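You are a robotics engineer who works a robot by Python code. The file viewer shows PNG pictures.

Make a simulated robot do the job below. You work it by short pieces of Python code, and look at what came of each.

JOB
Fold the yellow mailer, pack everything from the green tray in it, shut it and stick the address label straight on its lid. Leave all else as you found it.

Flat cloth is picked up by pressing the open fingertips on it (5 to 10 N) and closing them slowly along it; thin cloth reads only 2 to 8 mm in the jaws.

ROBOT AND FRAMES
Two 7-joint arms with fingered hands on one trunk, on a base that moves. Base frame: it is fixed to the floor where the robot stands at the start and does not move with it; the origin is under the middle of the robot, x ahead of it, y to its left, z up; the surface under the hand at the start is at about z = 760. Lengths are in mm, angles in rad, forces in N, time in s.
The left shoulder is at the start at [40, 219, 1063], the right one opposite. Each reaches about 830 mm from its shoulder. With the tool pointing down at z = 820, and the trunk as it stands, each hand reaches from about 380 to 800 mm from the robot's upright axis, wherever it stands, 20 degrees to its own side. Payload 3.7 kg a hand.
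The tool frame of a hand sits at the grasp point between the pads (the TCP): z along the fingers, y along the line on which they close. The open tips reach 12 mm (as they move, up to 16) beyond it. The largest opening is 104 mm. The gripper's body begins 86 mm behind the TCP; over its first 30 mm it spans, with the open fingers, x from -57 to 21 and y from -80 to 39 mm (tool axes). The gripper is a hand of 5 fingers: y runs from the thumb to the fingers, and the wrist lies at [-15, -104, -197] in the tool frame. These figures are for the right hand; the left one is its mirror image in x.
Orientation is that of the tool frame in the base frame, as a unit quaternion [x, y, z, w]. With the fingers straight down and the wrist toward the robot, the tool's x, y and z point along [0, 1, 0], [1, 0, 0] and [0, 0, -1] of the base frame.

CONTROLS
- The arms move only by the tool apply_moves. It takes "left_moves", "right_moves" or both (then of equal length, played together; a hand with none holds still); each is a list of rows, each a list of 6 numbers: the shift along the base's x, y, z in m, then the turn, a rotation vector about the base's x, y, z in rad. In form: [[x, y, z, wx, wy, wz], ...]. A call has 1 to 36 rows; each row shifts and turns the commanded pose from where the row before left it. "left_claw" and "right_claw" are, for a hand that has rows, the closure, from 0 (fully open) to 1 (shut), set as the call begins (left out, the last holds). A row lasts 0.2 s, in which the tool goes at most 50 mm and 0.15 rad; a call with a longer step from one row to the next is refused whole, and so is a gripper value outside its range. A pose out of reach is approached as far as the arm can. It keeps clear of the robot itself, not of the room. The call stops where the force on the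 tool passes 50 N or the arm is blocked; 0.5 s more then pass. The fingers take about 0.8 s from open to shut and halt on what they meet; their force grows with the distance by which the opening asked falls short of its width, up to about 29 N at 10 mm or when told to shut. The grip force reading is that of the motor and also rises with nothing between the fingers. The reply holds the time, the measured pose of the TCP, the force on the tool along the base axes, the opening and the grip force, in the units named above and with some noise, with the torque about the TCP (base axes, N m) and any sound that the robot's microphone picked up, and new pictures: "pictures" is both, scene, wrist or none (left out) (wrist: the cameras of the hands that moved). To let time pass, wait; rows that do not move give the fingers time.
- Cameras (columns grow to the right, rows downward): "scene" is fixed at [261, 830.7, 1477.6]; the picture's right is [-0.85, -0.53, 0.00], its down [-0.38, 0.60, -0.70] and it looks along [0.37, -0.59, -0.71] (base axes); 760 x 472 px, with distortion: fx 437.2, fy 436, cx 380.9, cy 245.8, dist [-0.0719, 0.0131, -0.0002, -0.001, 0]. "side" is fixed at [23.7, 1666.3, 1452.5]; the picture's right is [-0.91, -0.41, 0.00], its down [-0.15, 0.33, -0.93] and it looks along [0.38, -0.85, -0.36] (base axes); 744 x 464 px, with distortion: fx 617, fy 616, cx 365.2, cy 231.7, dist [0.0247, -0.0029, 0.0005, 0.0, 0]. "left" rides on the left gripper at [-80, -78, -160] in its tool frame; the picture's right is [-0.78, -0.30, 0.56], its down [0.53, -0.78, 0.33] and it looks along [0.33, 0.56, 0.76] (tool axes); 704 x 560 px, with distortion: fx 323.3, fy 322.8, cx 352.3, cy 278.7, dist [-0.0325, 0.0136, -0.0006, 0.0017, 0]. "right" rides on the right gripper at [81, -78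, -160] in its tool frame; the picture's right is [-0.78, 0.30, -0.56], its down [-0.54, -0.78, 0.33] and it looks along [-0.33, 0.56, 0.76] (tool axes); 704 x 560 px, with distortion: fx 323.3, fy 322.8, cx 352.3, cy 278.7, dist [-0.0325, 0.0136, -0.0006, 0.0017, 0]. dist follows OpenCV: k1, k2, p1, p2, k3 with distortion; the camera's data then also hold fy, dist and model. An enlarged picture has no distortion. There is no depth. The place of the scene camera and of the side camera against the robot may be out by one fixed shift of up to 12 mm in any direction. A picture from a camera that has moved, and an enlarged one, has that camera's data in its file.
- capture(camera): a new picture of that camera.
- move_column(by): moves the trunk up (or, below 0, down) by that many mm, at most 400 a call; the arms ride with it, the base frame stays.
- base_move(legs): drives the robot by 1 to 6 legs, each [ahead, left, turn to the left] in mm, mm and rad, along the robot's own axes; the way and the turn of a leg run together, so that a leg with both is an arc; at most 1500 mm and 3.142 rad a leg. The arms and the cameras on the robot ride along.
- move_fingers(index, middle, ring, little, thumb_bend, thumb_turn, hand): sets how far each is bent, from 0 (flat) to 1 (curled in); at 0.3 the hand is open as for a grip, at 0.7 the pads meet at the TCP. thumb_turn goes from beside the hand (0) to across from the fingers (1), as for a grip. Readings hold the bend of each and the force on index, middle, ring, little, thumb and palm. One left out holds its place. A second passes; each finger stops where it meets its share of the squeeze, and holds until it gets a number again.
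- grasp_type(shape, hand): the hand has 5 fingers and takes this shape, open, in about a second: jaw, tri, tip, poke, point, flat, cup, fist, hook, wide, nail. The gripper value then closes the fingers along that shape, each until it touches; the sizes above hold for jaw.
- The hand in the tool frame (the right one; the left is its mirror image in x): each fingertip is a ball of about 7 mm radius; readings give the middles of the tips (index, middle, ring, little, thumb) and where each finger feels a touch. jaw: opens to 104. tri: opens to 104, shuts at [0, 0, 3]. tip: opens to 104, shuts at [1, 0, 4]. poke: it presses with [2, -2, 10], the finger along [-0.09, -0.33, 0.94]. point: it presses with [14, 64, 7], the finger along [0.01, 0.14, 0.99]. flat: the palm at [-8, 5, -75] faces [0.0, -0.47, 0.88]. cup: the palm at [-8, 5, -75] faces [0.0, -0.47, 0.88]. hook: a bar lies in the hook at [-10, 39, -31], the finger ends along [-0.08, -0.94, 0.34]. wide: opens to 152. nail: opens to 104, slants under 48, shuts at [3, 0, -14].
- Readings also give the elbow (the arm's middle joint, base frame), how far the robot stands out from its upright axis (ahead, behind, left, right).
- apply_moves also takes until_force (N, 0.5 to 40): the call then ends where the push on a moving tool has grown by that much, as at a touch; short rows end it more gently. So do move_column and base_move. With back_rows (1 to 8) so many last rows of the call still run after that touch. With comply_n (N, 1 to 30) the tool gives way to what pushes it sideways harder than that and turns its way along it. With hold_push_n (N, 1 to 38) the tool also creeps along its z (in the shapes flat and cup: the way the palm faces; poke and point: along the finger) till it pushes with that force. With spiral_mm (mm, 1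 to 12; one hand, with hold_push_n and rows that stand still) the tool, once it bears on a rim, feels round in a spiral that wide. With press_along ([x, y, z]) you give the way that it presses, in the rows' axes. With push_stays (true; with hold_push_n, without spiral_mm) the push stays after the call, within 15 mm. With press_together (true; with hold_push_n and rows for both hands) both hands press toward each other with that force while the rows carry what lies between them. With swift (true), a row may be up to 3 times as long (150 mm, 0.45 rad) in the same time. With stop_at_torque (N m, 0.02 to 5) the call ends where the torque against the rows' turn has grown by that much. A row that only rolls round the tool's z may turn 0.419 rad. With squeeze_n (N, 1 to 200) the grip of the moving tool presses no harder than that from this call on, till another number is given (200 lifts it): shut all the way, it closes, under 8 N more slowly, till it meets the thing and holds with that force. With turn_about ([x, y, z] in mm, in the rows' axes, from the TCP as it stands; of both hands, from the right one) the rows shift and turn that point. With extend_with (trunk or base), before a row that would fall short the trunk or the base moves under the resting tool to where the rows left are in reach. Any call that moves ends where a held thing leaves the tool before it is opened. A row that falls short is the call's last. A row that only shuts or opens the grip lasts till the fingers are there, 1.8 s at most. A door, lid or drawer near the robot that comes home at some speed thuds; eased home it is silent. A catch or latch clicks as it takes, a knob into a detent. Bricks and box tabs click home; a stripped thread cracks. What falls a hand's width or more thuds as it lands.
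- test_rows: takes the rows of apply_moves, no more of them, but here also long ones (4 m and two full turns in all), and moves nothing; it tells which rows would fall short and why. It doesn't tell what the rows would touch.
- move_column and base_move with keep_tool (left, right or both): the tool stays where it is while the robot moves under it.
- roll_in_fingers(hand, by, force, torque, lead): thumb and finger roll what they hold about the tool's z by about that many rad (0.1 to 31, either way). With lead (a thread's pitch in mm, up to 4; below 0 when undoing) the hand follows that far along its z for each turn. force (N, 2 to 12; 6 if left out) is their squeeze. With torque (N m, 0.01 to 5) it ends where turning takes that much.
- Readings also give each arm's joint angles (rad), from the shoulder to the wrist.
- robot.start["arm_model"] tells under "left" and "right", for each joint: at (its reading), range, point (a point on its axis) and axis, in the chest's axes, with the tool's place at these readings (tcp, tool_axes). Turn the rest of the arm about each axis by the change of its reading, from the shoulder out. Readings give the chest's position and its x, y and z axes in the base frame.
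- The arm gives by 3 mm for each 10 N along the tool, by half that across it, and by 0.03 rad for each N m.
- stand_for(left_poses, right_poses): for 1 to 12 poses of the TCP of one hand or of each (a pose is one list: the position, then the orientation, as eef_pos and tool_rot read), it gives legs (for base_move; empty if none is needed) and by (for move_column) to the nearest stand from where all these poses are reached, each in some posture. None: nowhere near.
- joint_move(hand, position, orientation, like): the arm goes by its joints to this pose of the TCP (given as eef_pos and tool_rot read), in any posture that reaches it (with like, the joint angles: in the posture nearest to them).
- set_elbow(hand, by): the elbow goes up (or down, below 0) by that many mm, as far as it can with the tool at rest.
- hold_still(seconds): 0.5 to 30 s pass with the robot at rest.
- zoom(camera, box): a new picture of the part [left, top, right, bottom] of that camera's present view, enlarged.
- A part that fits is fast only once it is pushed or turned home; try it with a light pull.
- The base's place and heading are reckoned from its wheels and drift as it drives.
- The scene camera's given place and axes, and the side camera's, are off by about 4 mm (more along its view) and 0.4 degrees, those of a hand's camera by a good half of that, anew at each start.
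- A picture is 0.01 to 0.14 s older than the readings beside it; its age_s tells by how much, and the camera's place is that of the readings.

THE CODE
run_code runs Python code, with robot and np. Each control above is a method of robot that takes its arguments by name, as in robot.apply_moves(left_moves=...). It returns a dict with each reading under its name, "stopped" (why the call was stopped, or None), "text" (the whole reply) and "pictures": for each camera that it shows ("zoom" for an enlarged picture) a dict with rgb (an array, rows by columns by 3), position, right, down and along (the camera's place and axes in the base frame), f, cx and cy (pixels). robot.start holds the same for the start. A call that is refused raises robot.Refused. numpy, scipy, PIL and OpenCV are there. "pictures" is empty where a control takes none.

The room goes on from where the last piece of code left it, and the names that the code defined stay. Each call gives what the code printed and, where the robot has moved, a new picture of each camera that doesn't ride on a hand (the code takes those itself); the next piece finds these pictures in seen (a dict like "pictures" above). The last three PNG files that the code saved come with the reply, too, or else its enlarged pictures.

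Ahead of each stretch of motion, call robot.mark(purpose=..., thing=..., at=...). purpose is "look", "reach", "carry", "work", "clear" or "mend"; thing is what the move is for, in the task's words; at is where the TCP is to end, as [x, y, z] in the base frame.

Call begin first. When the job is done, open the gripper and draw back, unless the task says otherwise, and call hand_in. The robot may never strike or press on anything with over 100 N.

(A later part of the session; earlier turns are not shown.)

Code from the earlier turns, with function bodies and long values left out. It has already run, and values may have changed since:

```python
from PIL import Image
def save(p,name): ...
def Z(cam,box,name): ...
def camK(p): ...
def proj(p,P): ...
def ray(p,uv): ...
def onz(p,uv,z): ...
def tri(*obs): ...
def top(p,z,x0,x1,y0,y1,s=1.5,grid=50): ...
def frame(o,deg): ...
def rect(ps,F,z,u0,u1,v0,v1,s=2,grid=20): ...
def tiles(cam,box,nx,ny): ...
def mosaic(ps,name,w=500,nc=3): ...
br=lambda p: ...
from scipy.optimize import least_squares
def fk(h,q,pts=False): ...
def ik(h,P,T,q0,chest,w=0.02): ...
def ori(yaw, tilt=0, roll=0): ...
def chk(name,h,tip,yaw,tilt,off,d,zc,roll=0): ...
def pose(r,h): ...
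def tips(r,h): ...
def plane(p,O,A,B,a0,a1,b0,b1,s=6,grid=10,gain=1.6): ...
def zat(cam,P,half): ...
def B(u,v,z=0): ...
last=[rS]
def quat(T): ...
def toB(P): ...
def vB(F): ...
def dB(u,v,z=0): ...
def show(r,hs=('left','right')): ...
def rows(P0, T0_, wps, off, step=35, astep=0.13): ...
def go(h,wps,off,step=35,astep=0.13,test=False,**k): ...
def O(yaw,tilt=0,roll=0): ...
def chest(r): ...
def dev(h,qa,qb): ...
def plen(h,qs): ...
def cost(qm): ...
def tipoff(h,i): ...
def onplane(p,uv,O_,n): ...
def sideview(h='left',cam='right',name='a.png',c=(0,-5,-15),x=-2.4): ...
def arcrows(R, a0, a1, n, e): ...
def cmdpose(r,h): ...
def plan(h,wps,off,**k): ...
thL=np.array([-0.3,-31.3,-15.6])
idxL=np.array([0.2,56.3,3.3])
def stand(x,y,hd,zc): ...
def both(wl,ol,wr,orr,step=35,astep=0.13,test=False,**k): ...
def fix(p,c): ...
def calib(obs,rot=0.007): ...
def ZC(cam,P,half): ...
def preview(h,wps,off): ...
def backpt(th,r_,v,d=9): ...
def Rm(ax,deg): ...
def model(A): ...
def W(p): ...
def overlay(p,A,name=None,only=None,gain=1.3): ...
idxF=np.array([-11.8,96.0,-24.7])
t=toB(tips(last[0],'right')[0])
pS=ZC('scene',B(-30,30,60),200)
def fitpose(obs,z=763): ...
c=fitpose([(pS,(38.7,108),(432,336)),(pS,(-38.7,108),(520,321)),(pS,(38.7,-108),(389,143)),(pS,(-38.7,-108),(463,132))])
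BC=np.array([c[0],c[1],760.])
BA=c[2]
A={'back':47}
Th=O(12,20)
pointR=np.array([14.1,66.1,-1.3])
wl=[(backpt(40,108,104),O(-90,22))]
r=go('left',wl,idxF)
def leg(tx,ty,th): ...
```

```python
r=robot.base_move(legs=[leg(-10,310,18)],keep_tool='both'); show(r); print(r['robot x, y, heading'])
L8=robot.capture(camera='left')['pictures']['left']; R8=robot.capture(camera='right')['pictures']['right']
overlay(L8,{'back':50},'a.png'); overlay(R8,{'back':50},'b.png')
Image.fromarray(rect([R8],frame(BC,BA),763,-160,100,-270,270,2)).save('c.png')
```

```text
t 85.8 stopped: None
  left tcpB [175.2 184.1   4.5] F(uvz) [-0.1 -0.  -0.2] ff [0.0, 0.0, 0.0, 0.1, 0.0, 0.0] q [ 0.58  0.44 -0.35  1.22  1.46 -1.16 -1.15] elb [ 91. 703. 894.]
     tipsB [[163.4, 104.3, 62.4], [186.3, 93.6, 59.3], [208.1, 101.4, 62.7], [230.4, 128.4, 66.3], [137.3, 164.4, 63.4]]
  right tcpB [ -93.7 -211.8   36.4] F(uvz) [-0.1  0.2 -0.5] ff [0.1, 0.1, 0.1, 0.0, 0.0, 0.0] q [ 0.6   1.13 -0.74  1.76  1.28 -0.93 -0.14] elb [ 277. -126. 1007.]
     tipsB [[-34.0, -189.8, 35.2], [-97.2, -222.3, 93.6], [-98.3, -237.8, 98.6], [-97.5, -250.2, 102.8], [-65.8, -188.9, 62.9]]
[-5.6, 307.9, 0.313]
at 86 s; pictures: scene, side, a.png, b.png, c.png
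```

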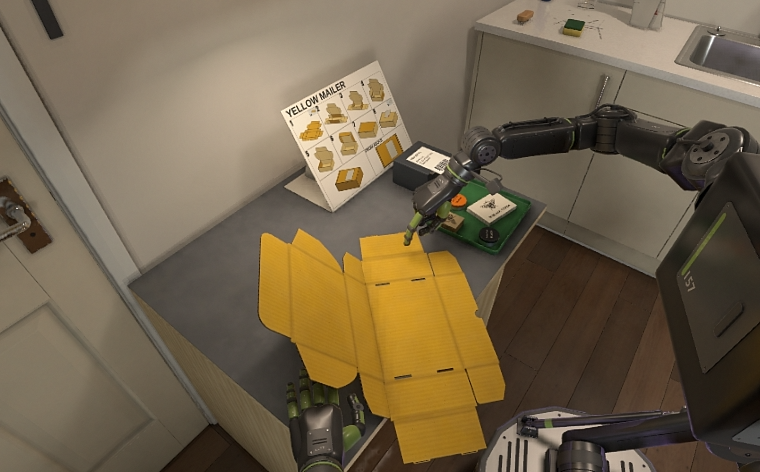

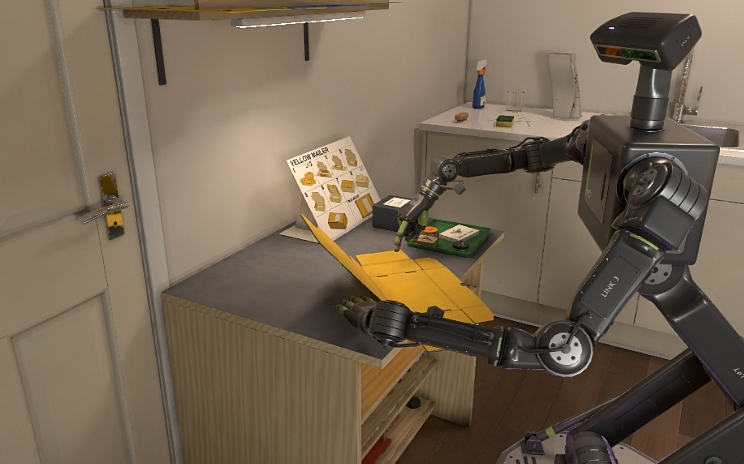

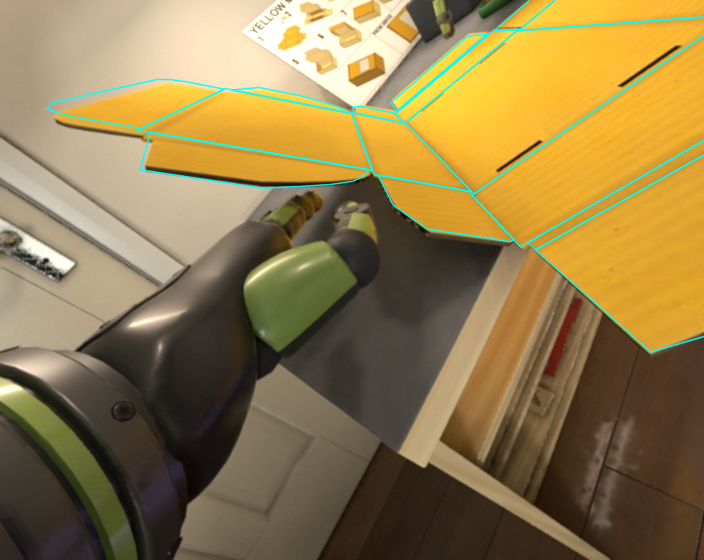

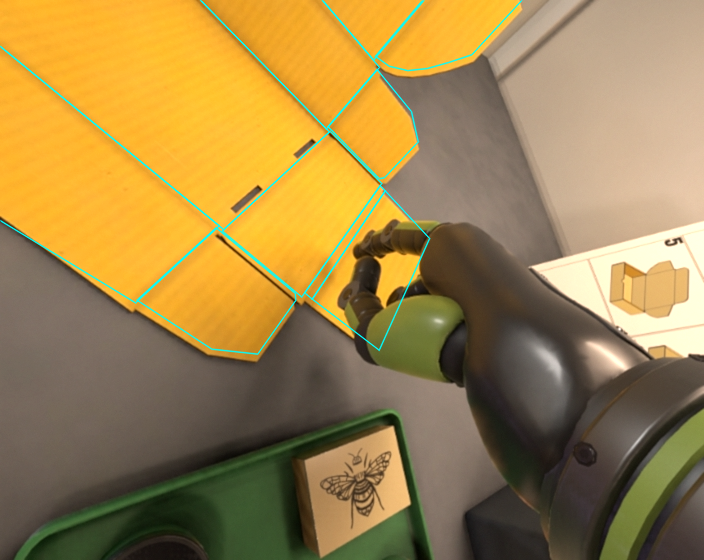

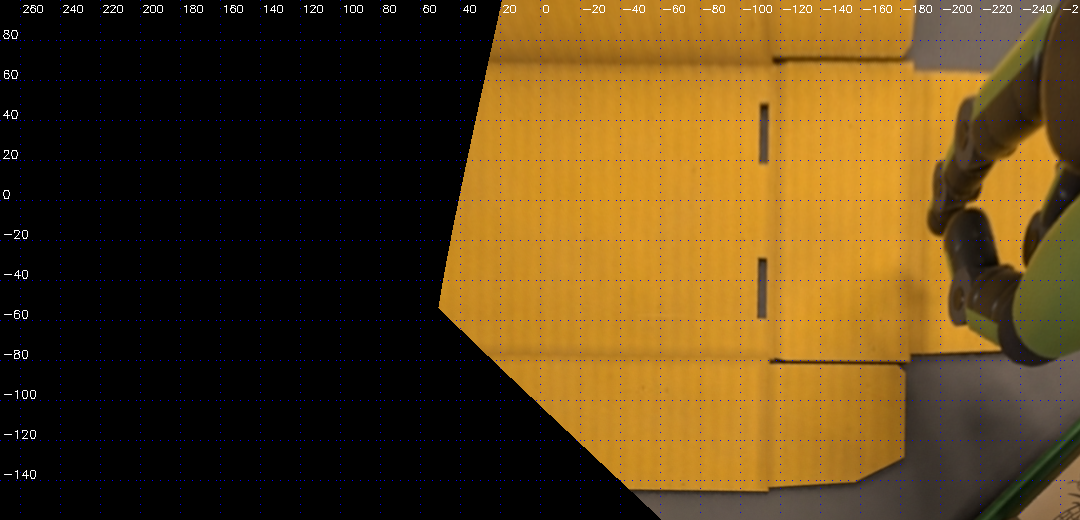

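```python
Th=O(12,17)
robot.mark(purpose='work',thing='hold the mailer floor down',at=(B(-46,-25,9)-Th@pointR).round().tolist())
r=go('right',[(B(-46,-40,36),Th),(B(-46,-25,16),Th,2)],pointR,step=40)
r=robot.apply_moves(right_moves=[[0,0,-0.002,0,0,0]]*2+[[0]*6]*5,hold_push_n=14,press_along=[0,0,-1],push_stays=True); show(r,('right',))
wps=[(backpt(th,rr,v),O(-90,tl)) for th,rr,v,tl in ((52,103,101,22),(66,98,100,21),(80,92,99,20),(94,84,98,18),(108,75,98,16),(120,66,98,14),(132,59,98,12),(142,57,98,11))]
go('left',wps,idxF,test=True)
robot.mark(purpose='work',thing='crease the back wall over',at=(backpt(160,56,98)-O(-90,10)@idxF).round().tolist())
r=go('left',wps,idxF); show(r,('right',))
overlay(ZC('scene',B(-10,30,60),200),{'back':140,'lid':-5},'a.png'); overlay(ZC('side',B(-10,30,60),190),{'back':140,'lid':-5},'b.png')
overlay(robot.capture(camera='left')['pictures']['left'],{'back':140,'lid':-5},'c.png')
```

```text
t 88.2 stopped: None
  right tcpB [-105.5  -52.    -4.4] F(uvz) [-0.5  0.5  0.5] ff [0.0, 0.1, 0.1, 0.1, 0.1, 0.0] q [ 0.13  1.03 -0.67  2.13  0.56 -0.57  0.35] elb [ 218. -132.  952.]
     tipsB [[-49.9, -26.9, 13.8], [-125.6, -66.0, 48.4], [-127.2, -81.7, 52.2], [-126.9, -94.3, 56.1], [-88.6, -29.3, 30.3]]
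  # right joints allow a turn about the tool's z of: [2.094, -0.349]
t 90.1 stopped: None
  right tcpB [-103.9  -51.   -16.1] F(uvz) [-2.9 -2.1 12.7] ff [13.3, 0.1, 0.0, 0.1, 0.0, 0.1] q [ 0.1   1.01 -0.67  2.09  0.53 -0.49  0.34] elb [ 213. -131.  948.]
     tipsB [[-45.4, -24.3, 7.8], [-125.7, -65.7, 35.8], [-127.4, -81.5, 39.4], [-127.2, -94.2, 43.1], [-88.0, -29.3, 19.8]]
  # right joints allow a turn about the tool's z of: [1.92, -0.349]
8 every row is in reach
left fingertips at the last pose, as now bent (base frame): [[435.0, 467.0, 803.0], [459.0, 475.0, 797.0], [469.0, 496.0, 802.0], [469.0, 529.0, 810.0], [377.0, 492.0, 816.0]]
t 92.2 stopped: None
  left tcpB [ 44.8 188.8   2.9] F(uvz) [ 1.2 -0.9  2.4] ff [3.3, 0.0, 0.0, 0.1, 0.0, 0.1] q [ 0.34  0.55 -0.46  1.82  1.14 -1.14 -0.63] elb [ 15. 711. 870.]
     tipsB [[35.3, 96.9, 50.1], [56.4, 90.0, 40.4], [78.2, 97.1, 45.1], [100.4, 123.1, 53.5], [6.8, 157.8, 58.4]]
  # left joints allow a turn about the tool's z of: [2.967, -1.92]
t 92.2 stopped: None
  right tcpB [-100.7  -50.5  -14.4] F(uvz) [ 1.3  0.1 15.9] ff [15.4, 0.0, 0.0, 0.0, 0.0, 0.0] q [ 0.1   1.   -0.67  2.09  0.53 -0.48  0.34] elb [ 210. -128.  945.]
     tipsB [[-44.7, -23.6, 7.1], [-122.9, -65.3, 37.4], [-124.6, -81.1, 40.9], [-124.5, -93.7, 44.5], [-85.0, -28.8, 21.7]]
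  # left joints allow a turn about the tool's z of: [2.967, -1.92]
at 92 s; pictures: scene, side, a.png, b.png, c.png
```

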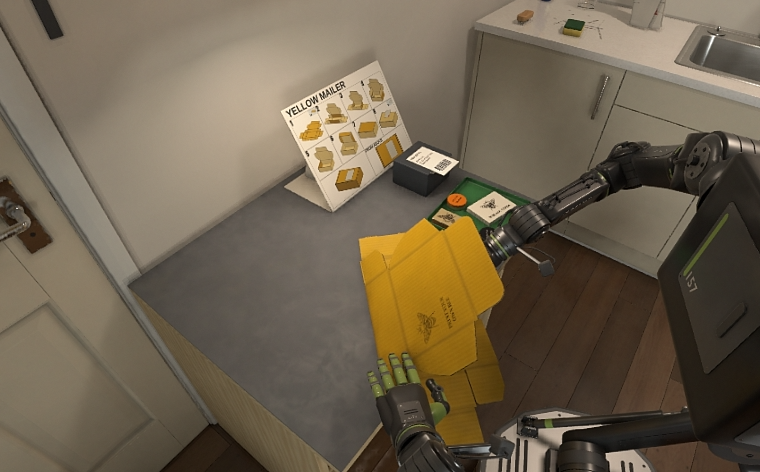

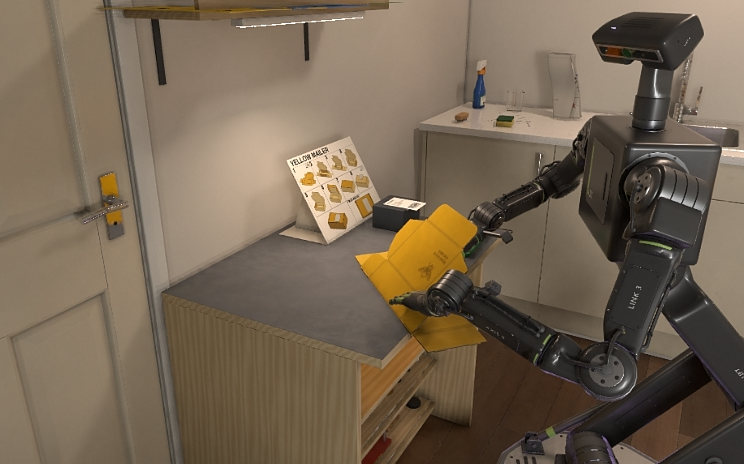

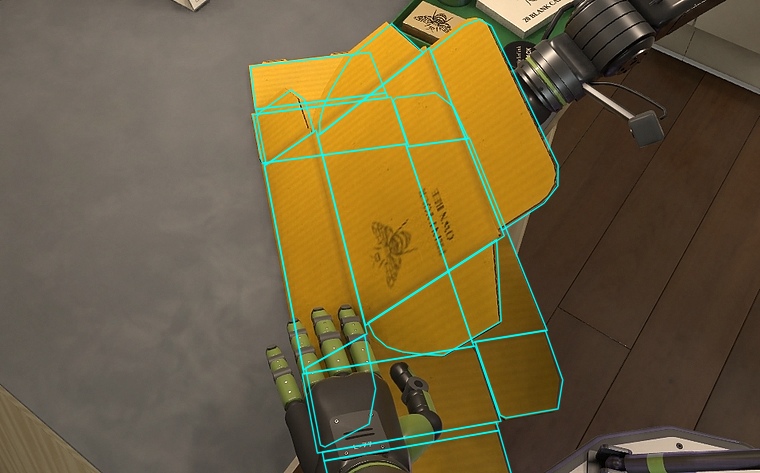

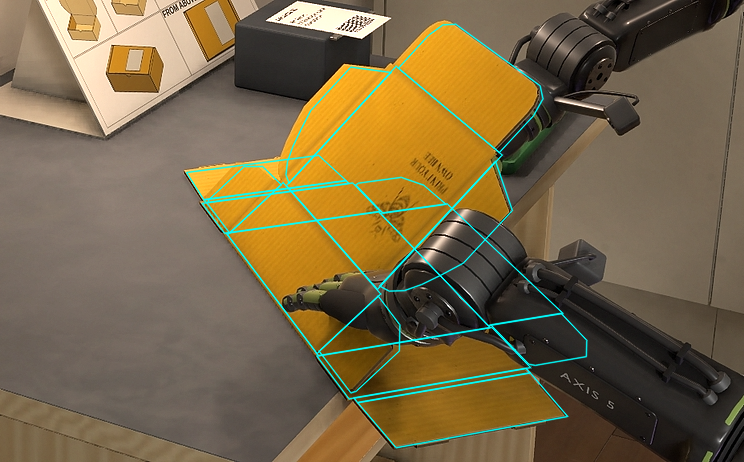

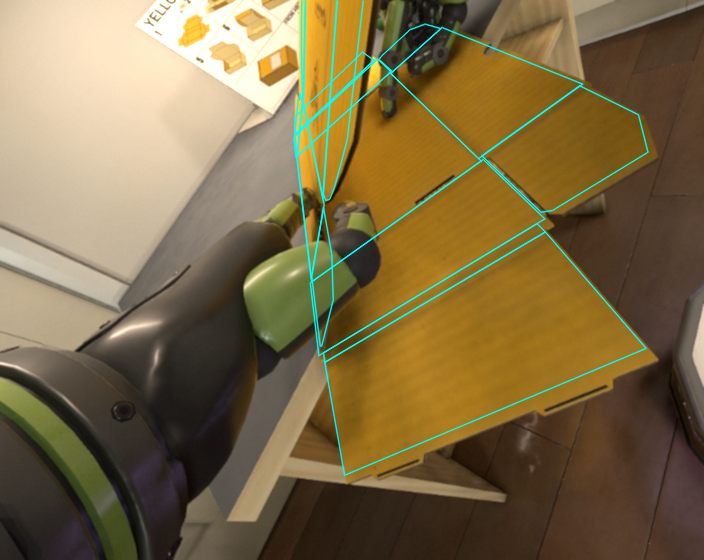

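```python
def backang(r):
    t=toB(tips(r,'left')[0]); d=np.array([t[0]-73.5,t[2]-1.5]); return np.degrees(np.arctan2(d[1],d[0])+np.arcsin(8.5/np.linalg.norm(d)))
def rel(h,wps,off,start,step=35,astep=0.13,**k):
    # rows from a known commanded pose (tip position, orientation)
    R=rows(start[0]-start[1]@off,start[1],wps,off,step=step,astep=astep)
    r=robot.apply_moves(**{h+'_moves':R},**k); show(r,(h,)); return r
cur=wps[-1]; w2=[(backpt(149,57,98),O(-90,11)),(backpt(155,57,98),O(-90,11))]
r=rel('left',w2,idxF,cur); cur=w2[-1]; print('angle',backang(r))
if backang(r)<146.5:
    w2=[(backpt(155+148.5-backang(r),57,98),O(-90,11))]; r=rel('left',w2,idxF,cur); cur=w2[-1]; print('angle',backang(r))
overlay(ZC('side',B(-10,30,60),190),{'back':148},'c.png')
robot.mark(purpose='clear',thing='mailer back wall',at=(backpt(72,70,100)-O(-90,14)@idxF).round().tolist())
w3=[(backpt(th,rr,99),O(-90,tl)) for th,rr,tl in ((138,58,12),(122,60,12),(106,62,13),(90,65,14),(74,70,14))]
r=rel('left',w3,idxF,cur); cur=w3[-1]
overlay(ZC('scene',B(50,30,100),200),{'back':88},'a.png'); overlay(ZC('side',B(50,30,120),190),{'back':88},'b.png')
```

```text
t 93.1 stopped: None
  left tcpB [ 37.7 189.1  -4.4] F(uvz) [4.4 2.6 6.1] ff [7.6, 0.1, 0.0, 0.0, 0.1, 0.0] q [ 0.3   0.55 -0.46  1.83  1.13 -1.11 -0.64] elb [  7. 707. 867.]
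     tipsB [[32.6, 96.7, 48.2], [50.7, 91.1, 35.4], [71.9, 98.4, 39.3], [93.9, 124.8, 47.3], [0.4, 158.5, 50.3]]
  # left joints allow a turn about the tool's z of: [2.967, -1.745]
angle 139.11859060339972
t 93.8 stopped: None
  left tcpB [ 35.1 188.6 -10.2] F(uvz) [ 5.8  4.7 10.9] ff [9.8, 1.9, 0.0, 0.1, 0.0, 0.1] q [ 0.28  0.55 -0.46  1.83  1.13 -1.08 -0.65] elb [  2. 706. 862.]
     tipsB [[31.3, 95.7, 45.7], [49.3, 90.1, 32.3], [70.2, 98.9, 34.9], [92.0, 125.6, 42.4], [-1.3, 159.0, 46.0]]
  # left joints allow a turn about the tool's z of: [2.967, -1.745]
angle 141.69774894253524
t 96.1 stopped: None
  left tcpB [112.6 186.   19.5] F(uvz) [0.9 0.3 0. ] ff [0.6, 0.0, 0.0, 0.0, 0.0, 0.1] q [ 0.49  0.52 -0.43  1.58  1.28 -1.16 -0.81] elb [ 56. 715. 883.]
     tipsB [[101.2, 98.8, 67.6], [123.4, 88.9, 62.2], [145.2, 96.1, 66.2], [167.5, 122.4, 73.5], [74.0, 158.4, 75.5]]
  # left joints allow a turn about the tool's z of: [2.443, -2.269]
at 96 s; pictures: scene, side, c.png, a.png, b.png
```

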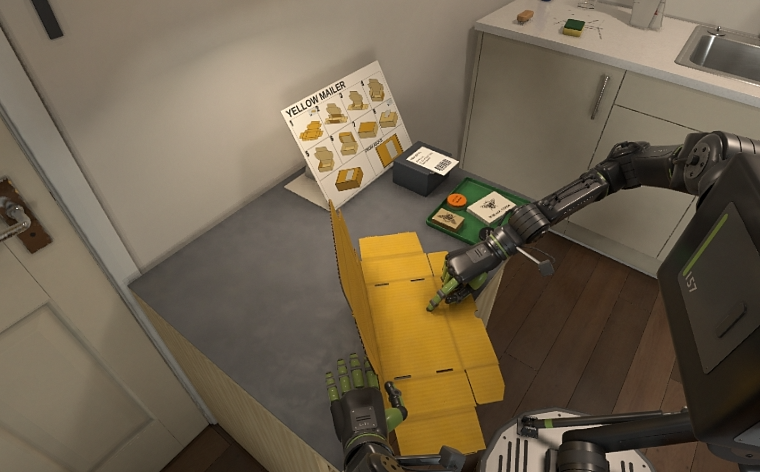

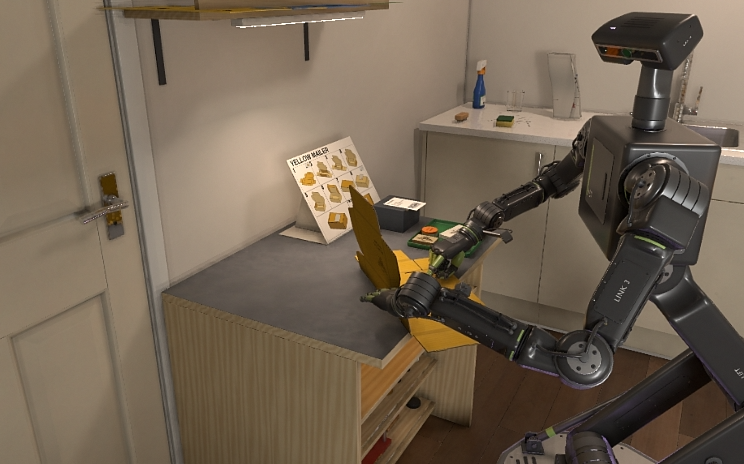

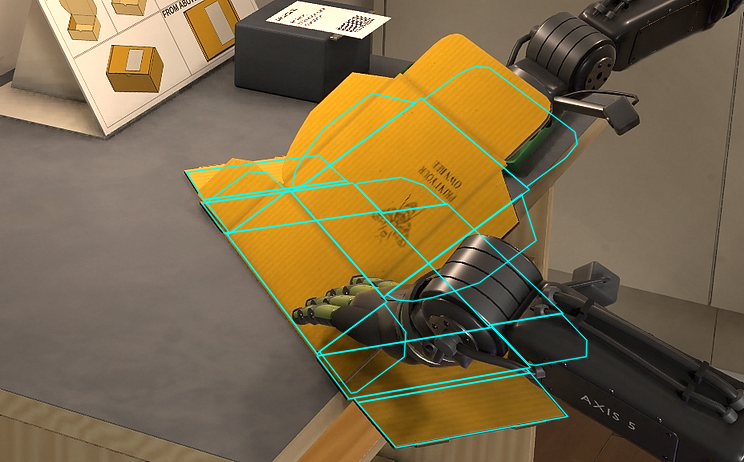

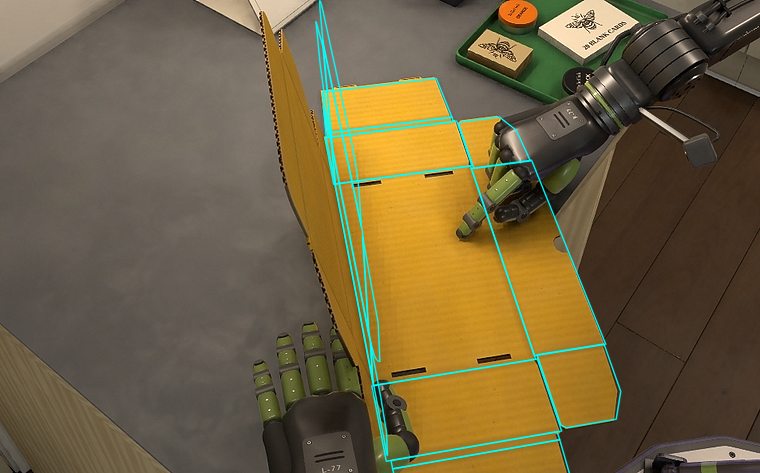

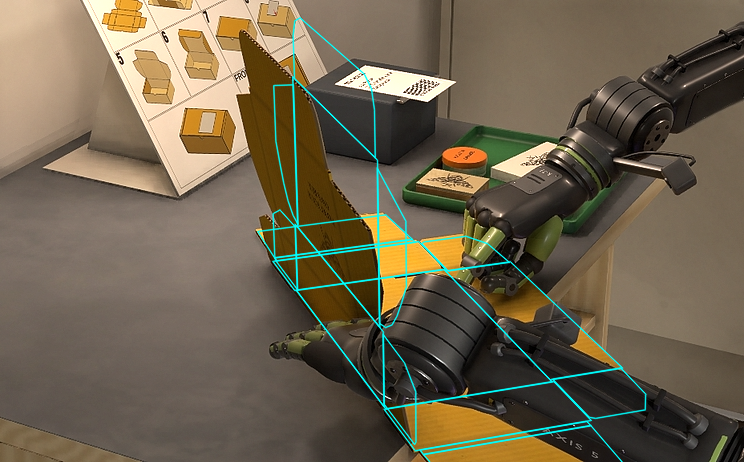

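```python
robot.mark(purpose='work',thing='crease the back wall over and hold it',at=(backpt(142,57,98)-O(-90,11)@idxF).round().tolist())
w2=[(backpt(th,rr,98),O(-90,tl)) for th,rr,tl in ((92,65,14),(110,61,13),(126,58,12),(141,57,11))]
r=rel('left',w2,idxF,cur); cur=w2[-1]; print('angle',backang(r))
for s in (1,2,4,6):
    r=robot.hold_still(seconds=s); print(r['time'],r['left_finger forces'],vB(r['left_ft_force']).round(2),round(backang(r),1))
show(r)
```

```text
t 97.4 stopped: None
  left tcpB [ 44.9 189.5   2. ] F(uvz) [2.4 1.5 2.1] ff [3.1, 0.0, 0.0, 0.0, 0.0, 0.0] q [ 0.35  0.56 -0.48  1.82  1.14 -1.13 -0.62] elb [ 19. 711. 872.]
     tipsB [[36.7, 99.6, 46.7], [56.9, 90.6, 39.8], [78.7, 97.8, 44.0], [100.8, 123.9, 52.5], [7.0, 158.8, 56.8]]
  # left joints allow a turn about the tool's z of: [2.967, -1.92]
angle 137.57077562496377
98.4 [3.0, 0.1, 0.0, 0.1, 0.1, 0.0] [2.13 1.44 1.9 ] 137.7
100.4 [3.1, 0.0, 0.1, 0.0, 0.0, 0.1] [2.9  0.06 1.3 ] 137.7
104.4 [3.0, 0.1, 0.1, 0.0, 0.1, 0.0] [2.32 0.32 2.9 ] 137.6
110.4 [3.0, 0.0, 0.0, 0.0, 0.1, 0.0] [1.88 0.72 1.7 ] 137.7
t 110.4 stopped: None
  left tcpB [ 44.9 189.3   1.9] F(uvz) [1.9 0.7 1.7] ff [3.0, 0.0, 0.0, 0.0, 0.1, 0.0] q [ 0.35  0.56 -0.48  1.82  1.14 -1.14 -0.62] elb [ 18. 715. 875.]
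     tipsB [[36.5, 99.5, 46.8], [56.7, 90.4, 39.9], [78.5, 97.6, 44.1], [100.6, 123.7, 52.5], [7.5, 158.4, 56.2]]
  right tcpB [-101.9  -51.3  -14.6] F(uvz) [ 3.3  0.4 13.9] ff [14.6, 0.0, 0.0, 0.1, 0.0, 0.1] q [ 0.1   1.   -0.67  2.09  0.53 -0.49  0.34] elb [ 210. -128.  945.]
     tipsB [[-47.6, -25.6, 6.0], [-123.9, -66.1, 37.2], [-125.6, -82.0, 40.7], [-125.4, -94.6, 44.4], [-86.1, -29.7, 21.4]]
at 110 s; pictures: scene, side
```

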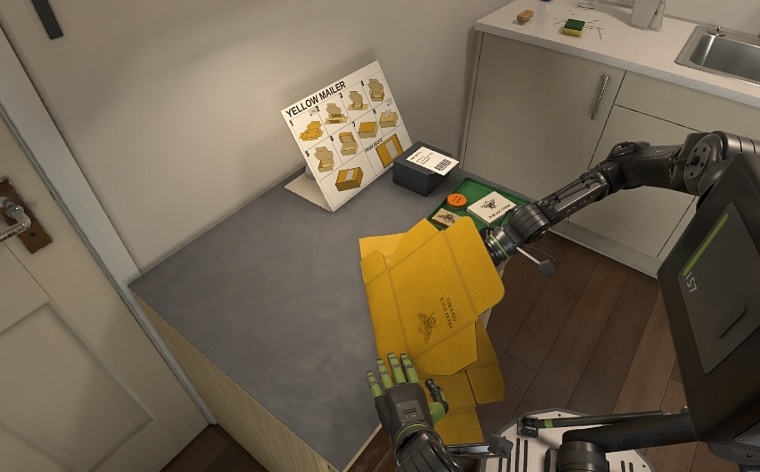

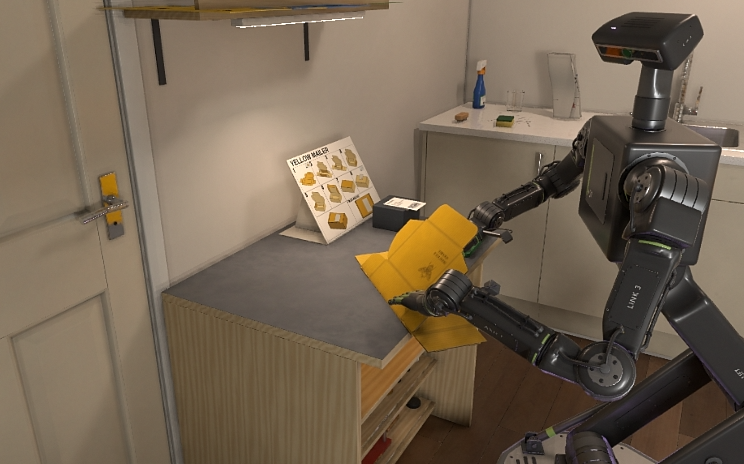

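```python
robot.mark(purpose='clear',thing='mailer back wall',at=(B(120,205,70)-O(-90,11)@idxF).round().tolist())
w3=[(backpt(th,rr,99),O(-90,tl)) for th,rr,tl in ((122,60,12),(104,62,13),(86,65,13),(68,69,13),(52,72,13))]+[(B(125,150,55),O(-90,12)),(B(110,205,65),O(-90,10))]
r=rel('left',w3,idxF,cur,step=40)
overlay(ZC('scene',B(80,30,100),200),{'back':59},'a.png'); overlay(ZC('side',B(80,30,120),190),{'back':59},'b.png')
overlay(robot.capture(camera='right')['pictures']['right'],{'back':59},'c.png')
```

```text
t 112.8 stopped: None
  left tcpB [121.  296.1  22.2] F(uvz) [-0.2  0.5  1. ] ff [0.1, 0.0, 0.0, 0.1, 0.1, 0.0] q [ 0.37  0.74 -0.29  1.65  1.44 -1.25 -0.9 ] elb [  1. 757. 910.]
     tipsB [[108.8, 205.1, 63.0], [132.0, 196.1, 57.4], [153.8, 203.1, 61.8], [176.2, 228.7, 71.0], [82.7, 263.8, 76.3]]
  # left joints allow a turn about the tool's z of: [2.443, -2.618]
at 113 s; pictures: scene, side, a.png, b.png, c.png
```

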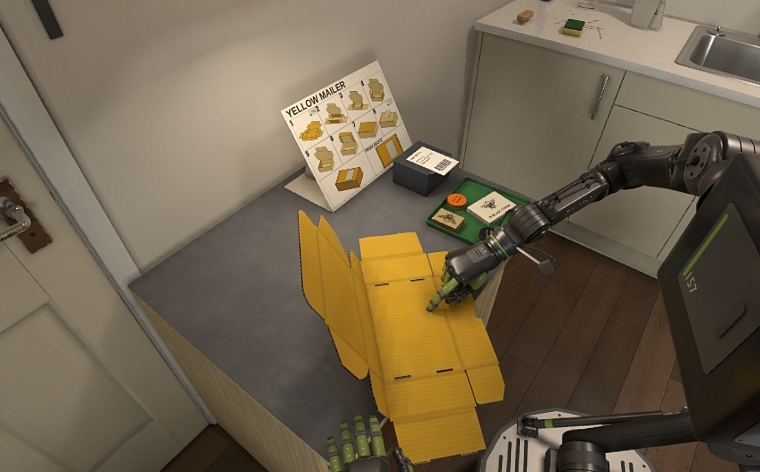

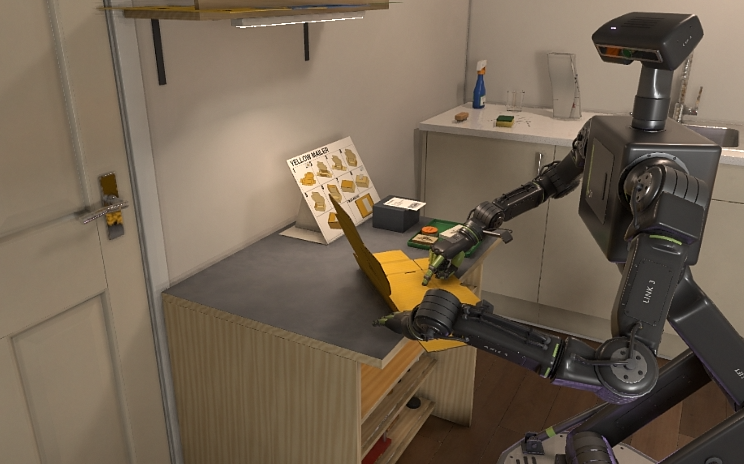

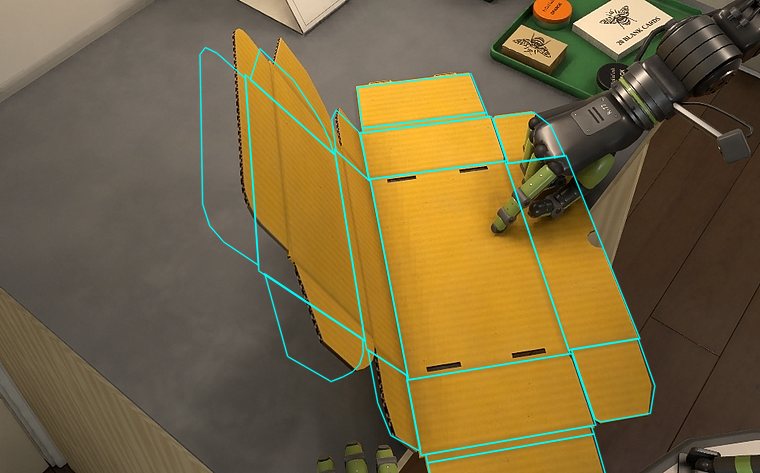

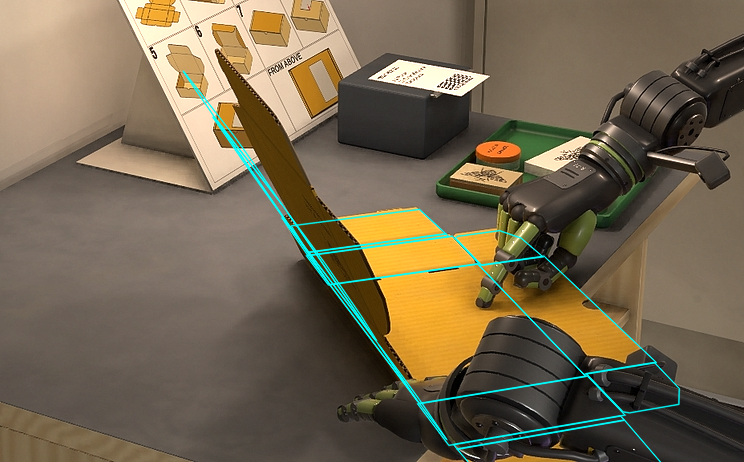

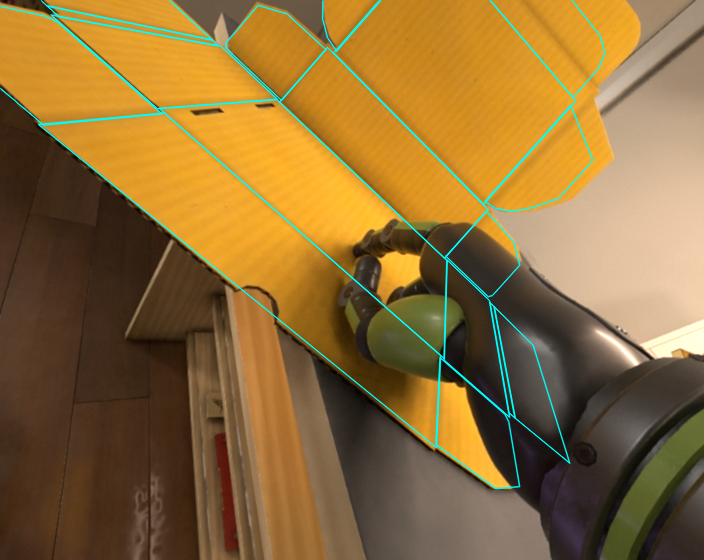

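```python
def mp(A,panel,uv):
    R,t,_=model(A)[panel]; return W(R@np.array([uv[0],uv[1],1.5])+t)
def fitang(obs,A0,free):
    def f(x):
        A=dict(A0); A.update(dict(zip(free,x))); return np.concatenate([proj(p,mp(A,pn,uv))-px for p,pn,uv,px in obs]+[0.02*(x-[A0.get(k,0) for k in free])])
    s=least_squares(f,[float(A0.get(k,0)) for k in free]); A=dict(A0); A.update({k:round(float(v),1) for k,v in zip(free,s.x)}); print(A,'res',f(s.x)[:-len(free)].round(0)); return A
pS=ZC('scene',B(80,30,100),200); pD=ZC('side',B(80,30,120),190)
A=fitang([(pS,'lid',(285,104),(290,258)),(pS,'tuck',(346,-78),(236,30)),(pD,'tuck',(346,-78),(218,50)),(pS,'back',(141.5,111.5),(372,350)),(pS,'back',(141.5,-111.5),(337,150))],{'back':65},['back','lid'])
robot.mark(purpose='reach',thing='mailer floor',at=(B(2,45,9)-O(-90,3)@np.array([-14.1,66.1,-1.3])).round().tolist())
pointL=np.array([-14.1,66.1,-1.3]); TL_=O(-90,3)
r=robot.grasp_type(shape='point',hand='left'); show(r,('left',))
wps=[(B(30,190,60),O(-90,6)),(B(2,60,35),TL_),(B(2,45,17),TL_,2)]
go('left',wps,pointL,test=True)
```

```text
{'back': 62.1, 'lid': 5.9} res [-1. -1. -0.  5.  2. -1. -2. -3.  0. -3.]
t 113.7 stopped: None
  left tcpB [121.  296.   22.3] F(uvz) [-0.1 -0.1  0.8] ff [0.1, 0.1, 0.0, 0.0, 0.0, 0.0] q [ 0.37  0.74 -0.29  1.65  1.44 -1.25 -0.9 ] elb [  1. 757. 910.]
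     tipsB [[107.1, 233.2, 35.0], [130.9, 311.7, 75.3], [145.6, 317.1, 76.3], [158.8, 316.7, 81.5], [103.5, 268.6, 55.9]]
9 every row is in reach
left fingertips at the last pose, as now bent (base frame): [[447.0, 408.0, 778.0], [415.0, 478.0, 828.0], [424.0, 491.0, 830.0], [434.0, 500.0, 835.0], [422.0, 430.0, 803.0]]
at 114 s; pictures: scene, side, 277_zoom.png, 279_zoom.png
```

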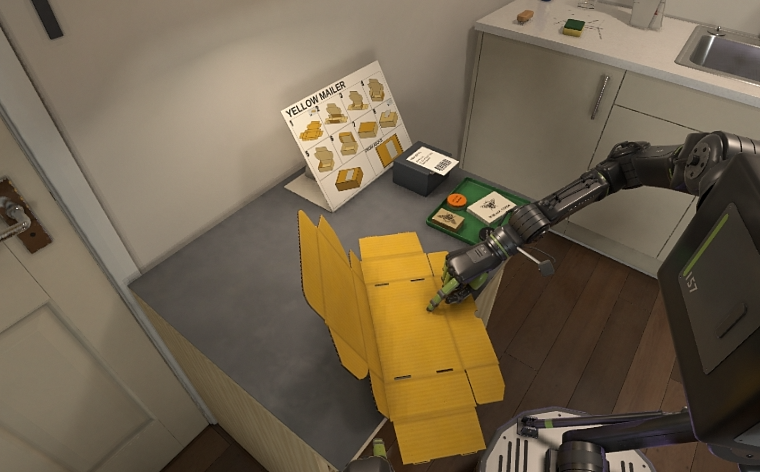

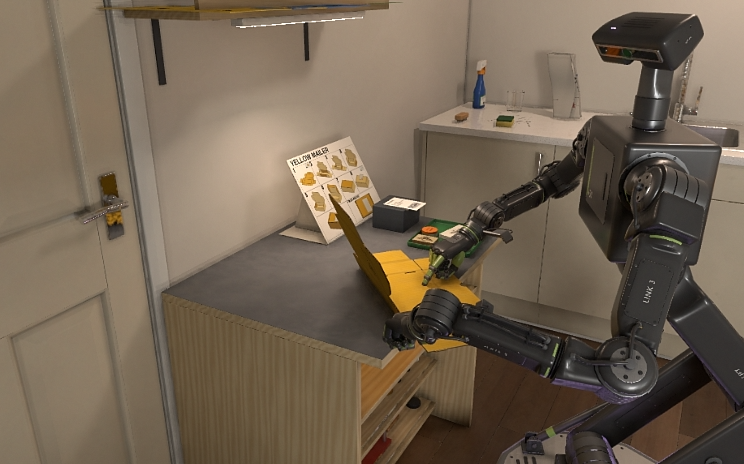

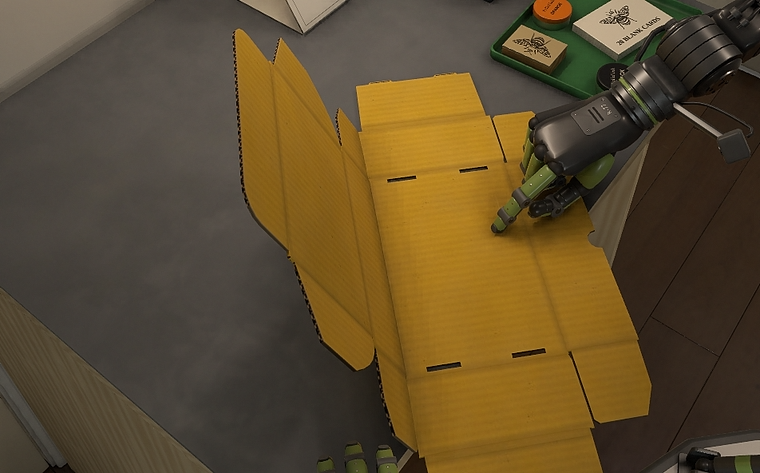

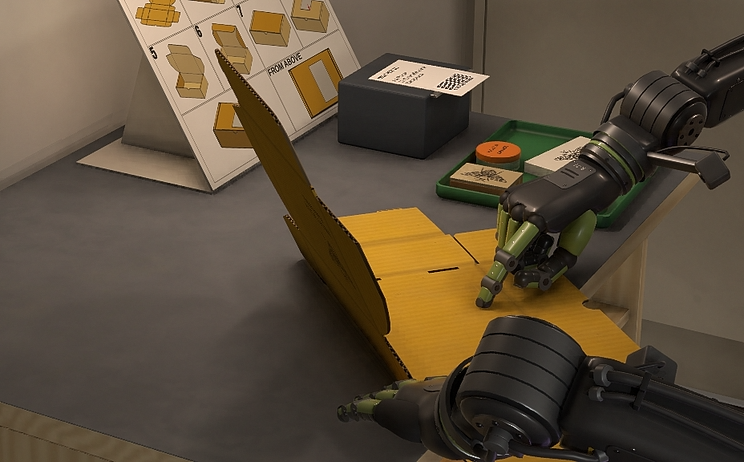

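```python
r=go('left',wps,pointL,step=40)
robot.mark(purpose='work',thing='hold the mailer floor down',at=(B(2,45,9)-TL_@pointL).round().tolist())
r=robot.apply_moves(left_moves=[[0,0,-0.0025,0,0,0]]*2+[[0]*6]*5,hold_push_n=12,press_along=[0,0,-1],push_stays=True); show(r)
wps=[(B(-62,-22,42),O(12,17)),(B(-160,28,38),O(15,34)),(B(-168,35,-15),O(15,48)),(B(-128,35,-17),O(15,48),2)]
preview('right',wps,pointR); go('right',wps,pointR,test=True)
```

```text
t 116.0 stopped: None
  left tcpB [ 14.7 109.4  12.2] F(uvz) [-0.7  0.5  0.6] ff [0.0, 0.0, 0.1, 0.0, 0.1, 0.0] q [ 0.55  0.36 -0.7   1.77  0.89 -1.28 -0.35] elb [ 95. 672. 874.]
     tipsB [[0.3, 46.3, 15.7], [25.7, 119.0, 68.7], [39.7, 123.4, 74.4], [52.0, 123.0, 78.0], [-2.3, 80.4, 40.4]]
  # left joints allow a turn about the tool's z of: [2.967, -1.571]
t 117.7 stopped: None
  left tcpB [ 15.2 108.5   0.6] F(uvz) [-0.7  2.8 10.6] ff [10.7, 0.0, 0.1, 0.0, 0.0, 0.0] q [ 0.52  0.36 -0.69  1.75  0.9  -1.22 -0.39] elb [ 87. 674. 870.]
     tipsB [[1.2, 44.8, 7.8], [26.3, 120.0, 56.7], [40.3, 124.5, 62.3], [52.6, 124.2, 65.9], [-1.8, 80.6, 29.8]]
  right tcpB [-102.2  -49.9  -14. ] F(uvz) [ 2.3 -0.7 14.3] ff [14.2, 0.1, 0.0, 0.0, 0.0, 0.0] q [ 0.1   1.   -0.67  2.09  0.53 -0.49  0.34] elb [ 215. -126.  945.]
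     tipsB [[-47.1, -23.8, 7.5], [-124.3, -64.4, 37.9], [-126.0, -80.2, 41.5], [-125.9, -92.8, 45.2], [-86.3, -28.1, 22.0]]
  # left joints allow a turn about the tool's z of: [2.793, -1.571]
  pv [[-65.0, -23.0, 40.0], [-140.0, -63.0, 74.0], [-142.0, -79.0, 78.0], [-142.0, -91.0, 82.0], [-103.0, -27.0, 57.0]]
  pv [[-162.0, 27.0, 36.0], [-242.0, -19.0, 44.0], [-243.0, -35.0, 46.0], [-243.0, -47.0, 49.0], [-203.0, 20.0, 40.0]]
  pv [[-170.0, 35.0, -18.0], [-248.0, -11.0, -31.0], [-250.0, -27.0, -30.0], [-251.0, -40.0, -28.0], [-210.0, 28.0, -24.0]]
  pv [[-130.0, 35.0, -20.0], [-208.0, -11.0, -33.0], [-210.0, -27.0, -32.0], [-211.0, -40.0, -30.0], [-170.0, 28.0, -26.0]]
10 every row is in reach
right fingertips at the last pose, as now bent (base frame): [[358.0, 307.0, 734.0], [330.0, 219.0, 721.0], [340.0, 206.0, 723.0], [348.0, 196.0, 726.0], [332.0, 274.0, 729.0]]
at 118 s; pictures: scene, side
```

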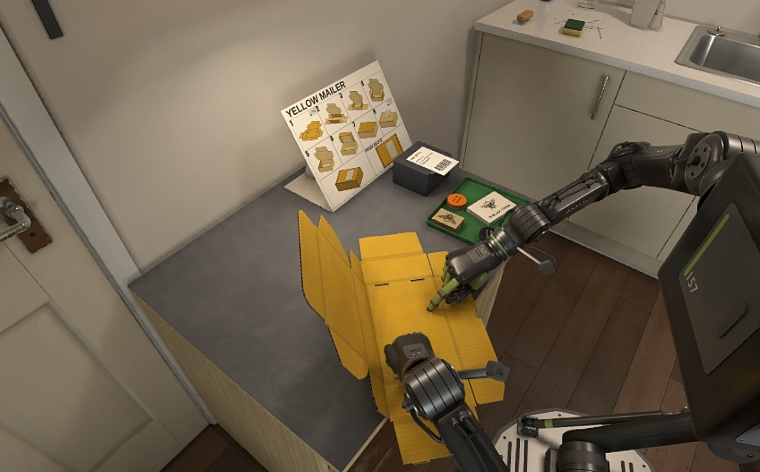

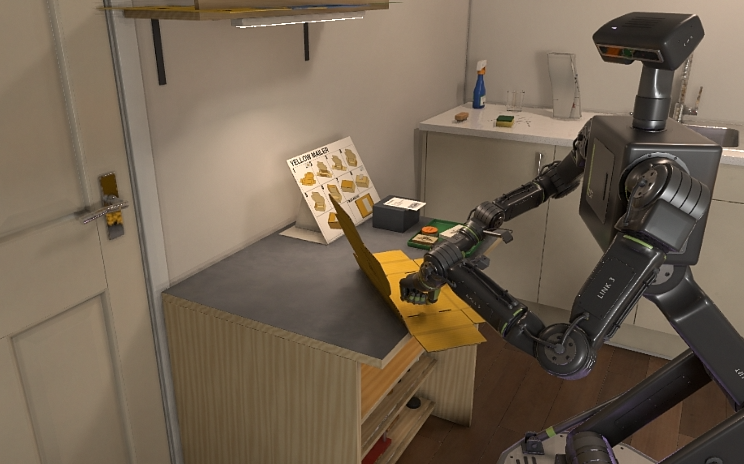

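```python
def frontpt(th,r_,v,d=8.5):
    a=np.radians(th); return B(-73.5-r_*np.cos(a)-d*np.sin(a),v,1.5+r_*np.sin(a)-d*np.cos(a))
robot.mark(purpose='reach',thing='mailer front wall',at=(B(-128,45,-17)-O(3,48)@pointR).round().tolist())
wps=[(B(-62,-22,44),O(10,17)),(B(-162,36,38),O(3,34)),(B(-166,45,-14),O(3,48))]
r=go('right',wps,pointR,step=40); pointR=tipoff('right',0); print(pointR)
wps=[(B(-127,45,-17),O(3,48),2)]+[(frontpt(th,53,45),O(3,tl)) for th,tl in ((10,47),(28,43),(46,37),(64,31),(82,25),(100,20),(116,16),(128,14),(138,13))]
go('right',wps,pointR,test=True)
robot.mark(purpose='work',thing='fold the front wall up and crease it',at=(wps[-1][0]-wps[-1][1]@pointR).round().tolist())
r=go('right',wps,pointR); curR=wps[-1]; show(r,('left',))
A.update(front=135); overlay(ZC('scene',B(-40,30,40),170),A,'a.png'); overlay(robot.capture(camera='right')['pictures']['right'],A,'b.png'); overlay(robot.capture(camera='left')['pictures']['left'],A,'c.png')
```

```text
t 120.3 stopped: None
  right tcpB [-212.5   27.9  -70.3] F(uvz) [-0.5  0.   0.8] ff [0.1, 0.1, 0.0, 0.0, 0.0, 0.0] q [-0.76  0.35 -0.14  1.92 -0.39  0.41  0.51] elb [-51. -53. 896.]
     tipsB [[-171.4, 43.7, -25.5], [-257.7, 15.3, -35.9], [-262.9, -0.1, -35.1], [-266.0, -12.7, -33.1], [-212.6, 45.7, -29.1]]
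  # right joints allow a turn about the tool's z of: [0.873, -3.491]
[13.6 61.3  0.3]
11 every row is in reach
right fingertips at the last pose, as now bent (base frame): [[419.0, 378.0, 805.0], [380.0, 305.0, 845.0], [388.0, 292.0, 849.0], [395.0, 282.0, 854.0], [391.0, 356.0, 824.0]]
t 123.0 stopped: None
  right tcpB [-100.6   25.9   32.4] F(uvz) [-3.5 -0.2 -0.6] ff [4.8, 0.0, 0.0, 0.0, 0.0, 0.0] q [ 0.13  0.68 -0.65  2.35  0.24 -1.15  0.51] elb [204. -53. 876.]
     tipsB [[-38.4, 43.3, 48.0], [-118.7, 15.5, 86.7], [-122.4, 0.2, 90.9], [-123.7, -12.3, 94.9], [-78.8, 45.6, 65.5]]
  # right joints allow a turn about the tool's z of: [1.571, -5.061]
t 123.0 stopped: None
  left tcpB [ 17.1 105.8   2.3] F(uvz) [ 3.2  0.6 11. ] ff [11.9, 0.0, 0.0, 0.1, 0.1, 0.1] q [ 0.52  0.36 -0.69  1.75  0.89 -1.22 -0.38] elb [ 85. 674. 866.]
     tipsB [[5.2, 42.6, 8.0], [28.0, 117.5, 58.4], [41.9, 122.2, 64.0], [54.2, 122.0, 67.7], [0.3, 77.8, 31.5]]
  # right joints allow a turn about the tool's z of: [1.571, -5.061]
at 123 s; pictures: scene, side, a.png, b.png, c.png
```

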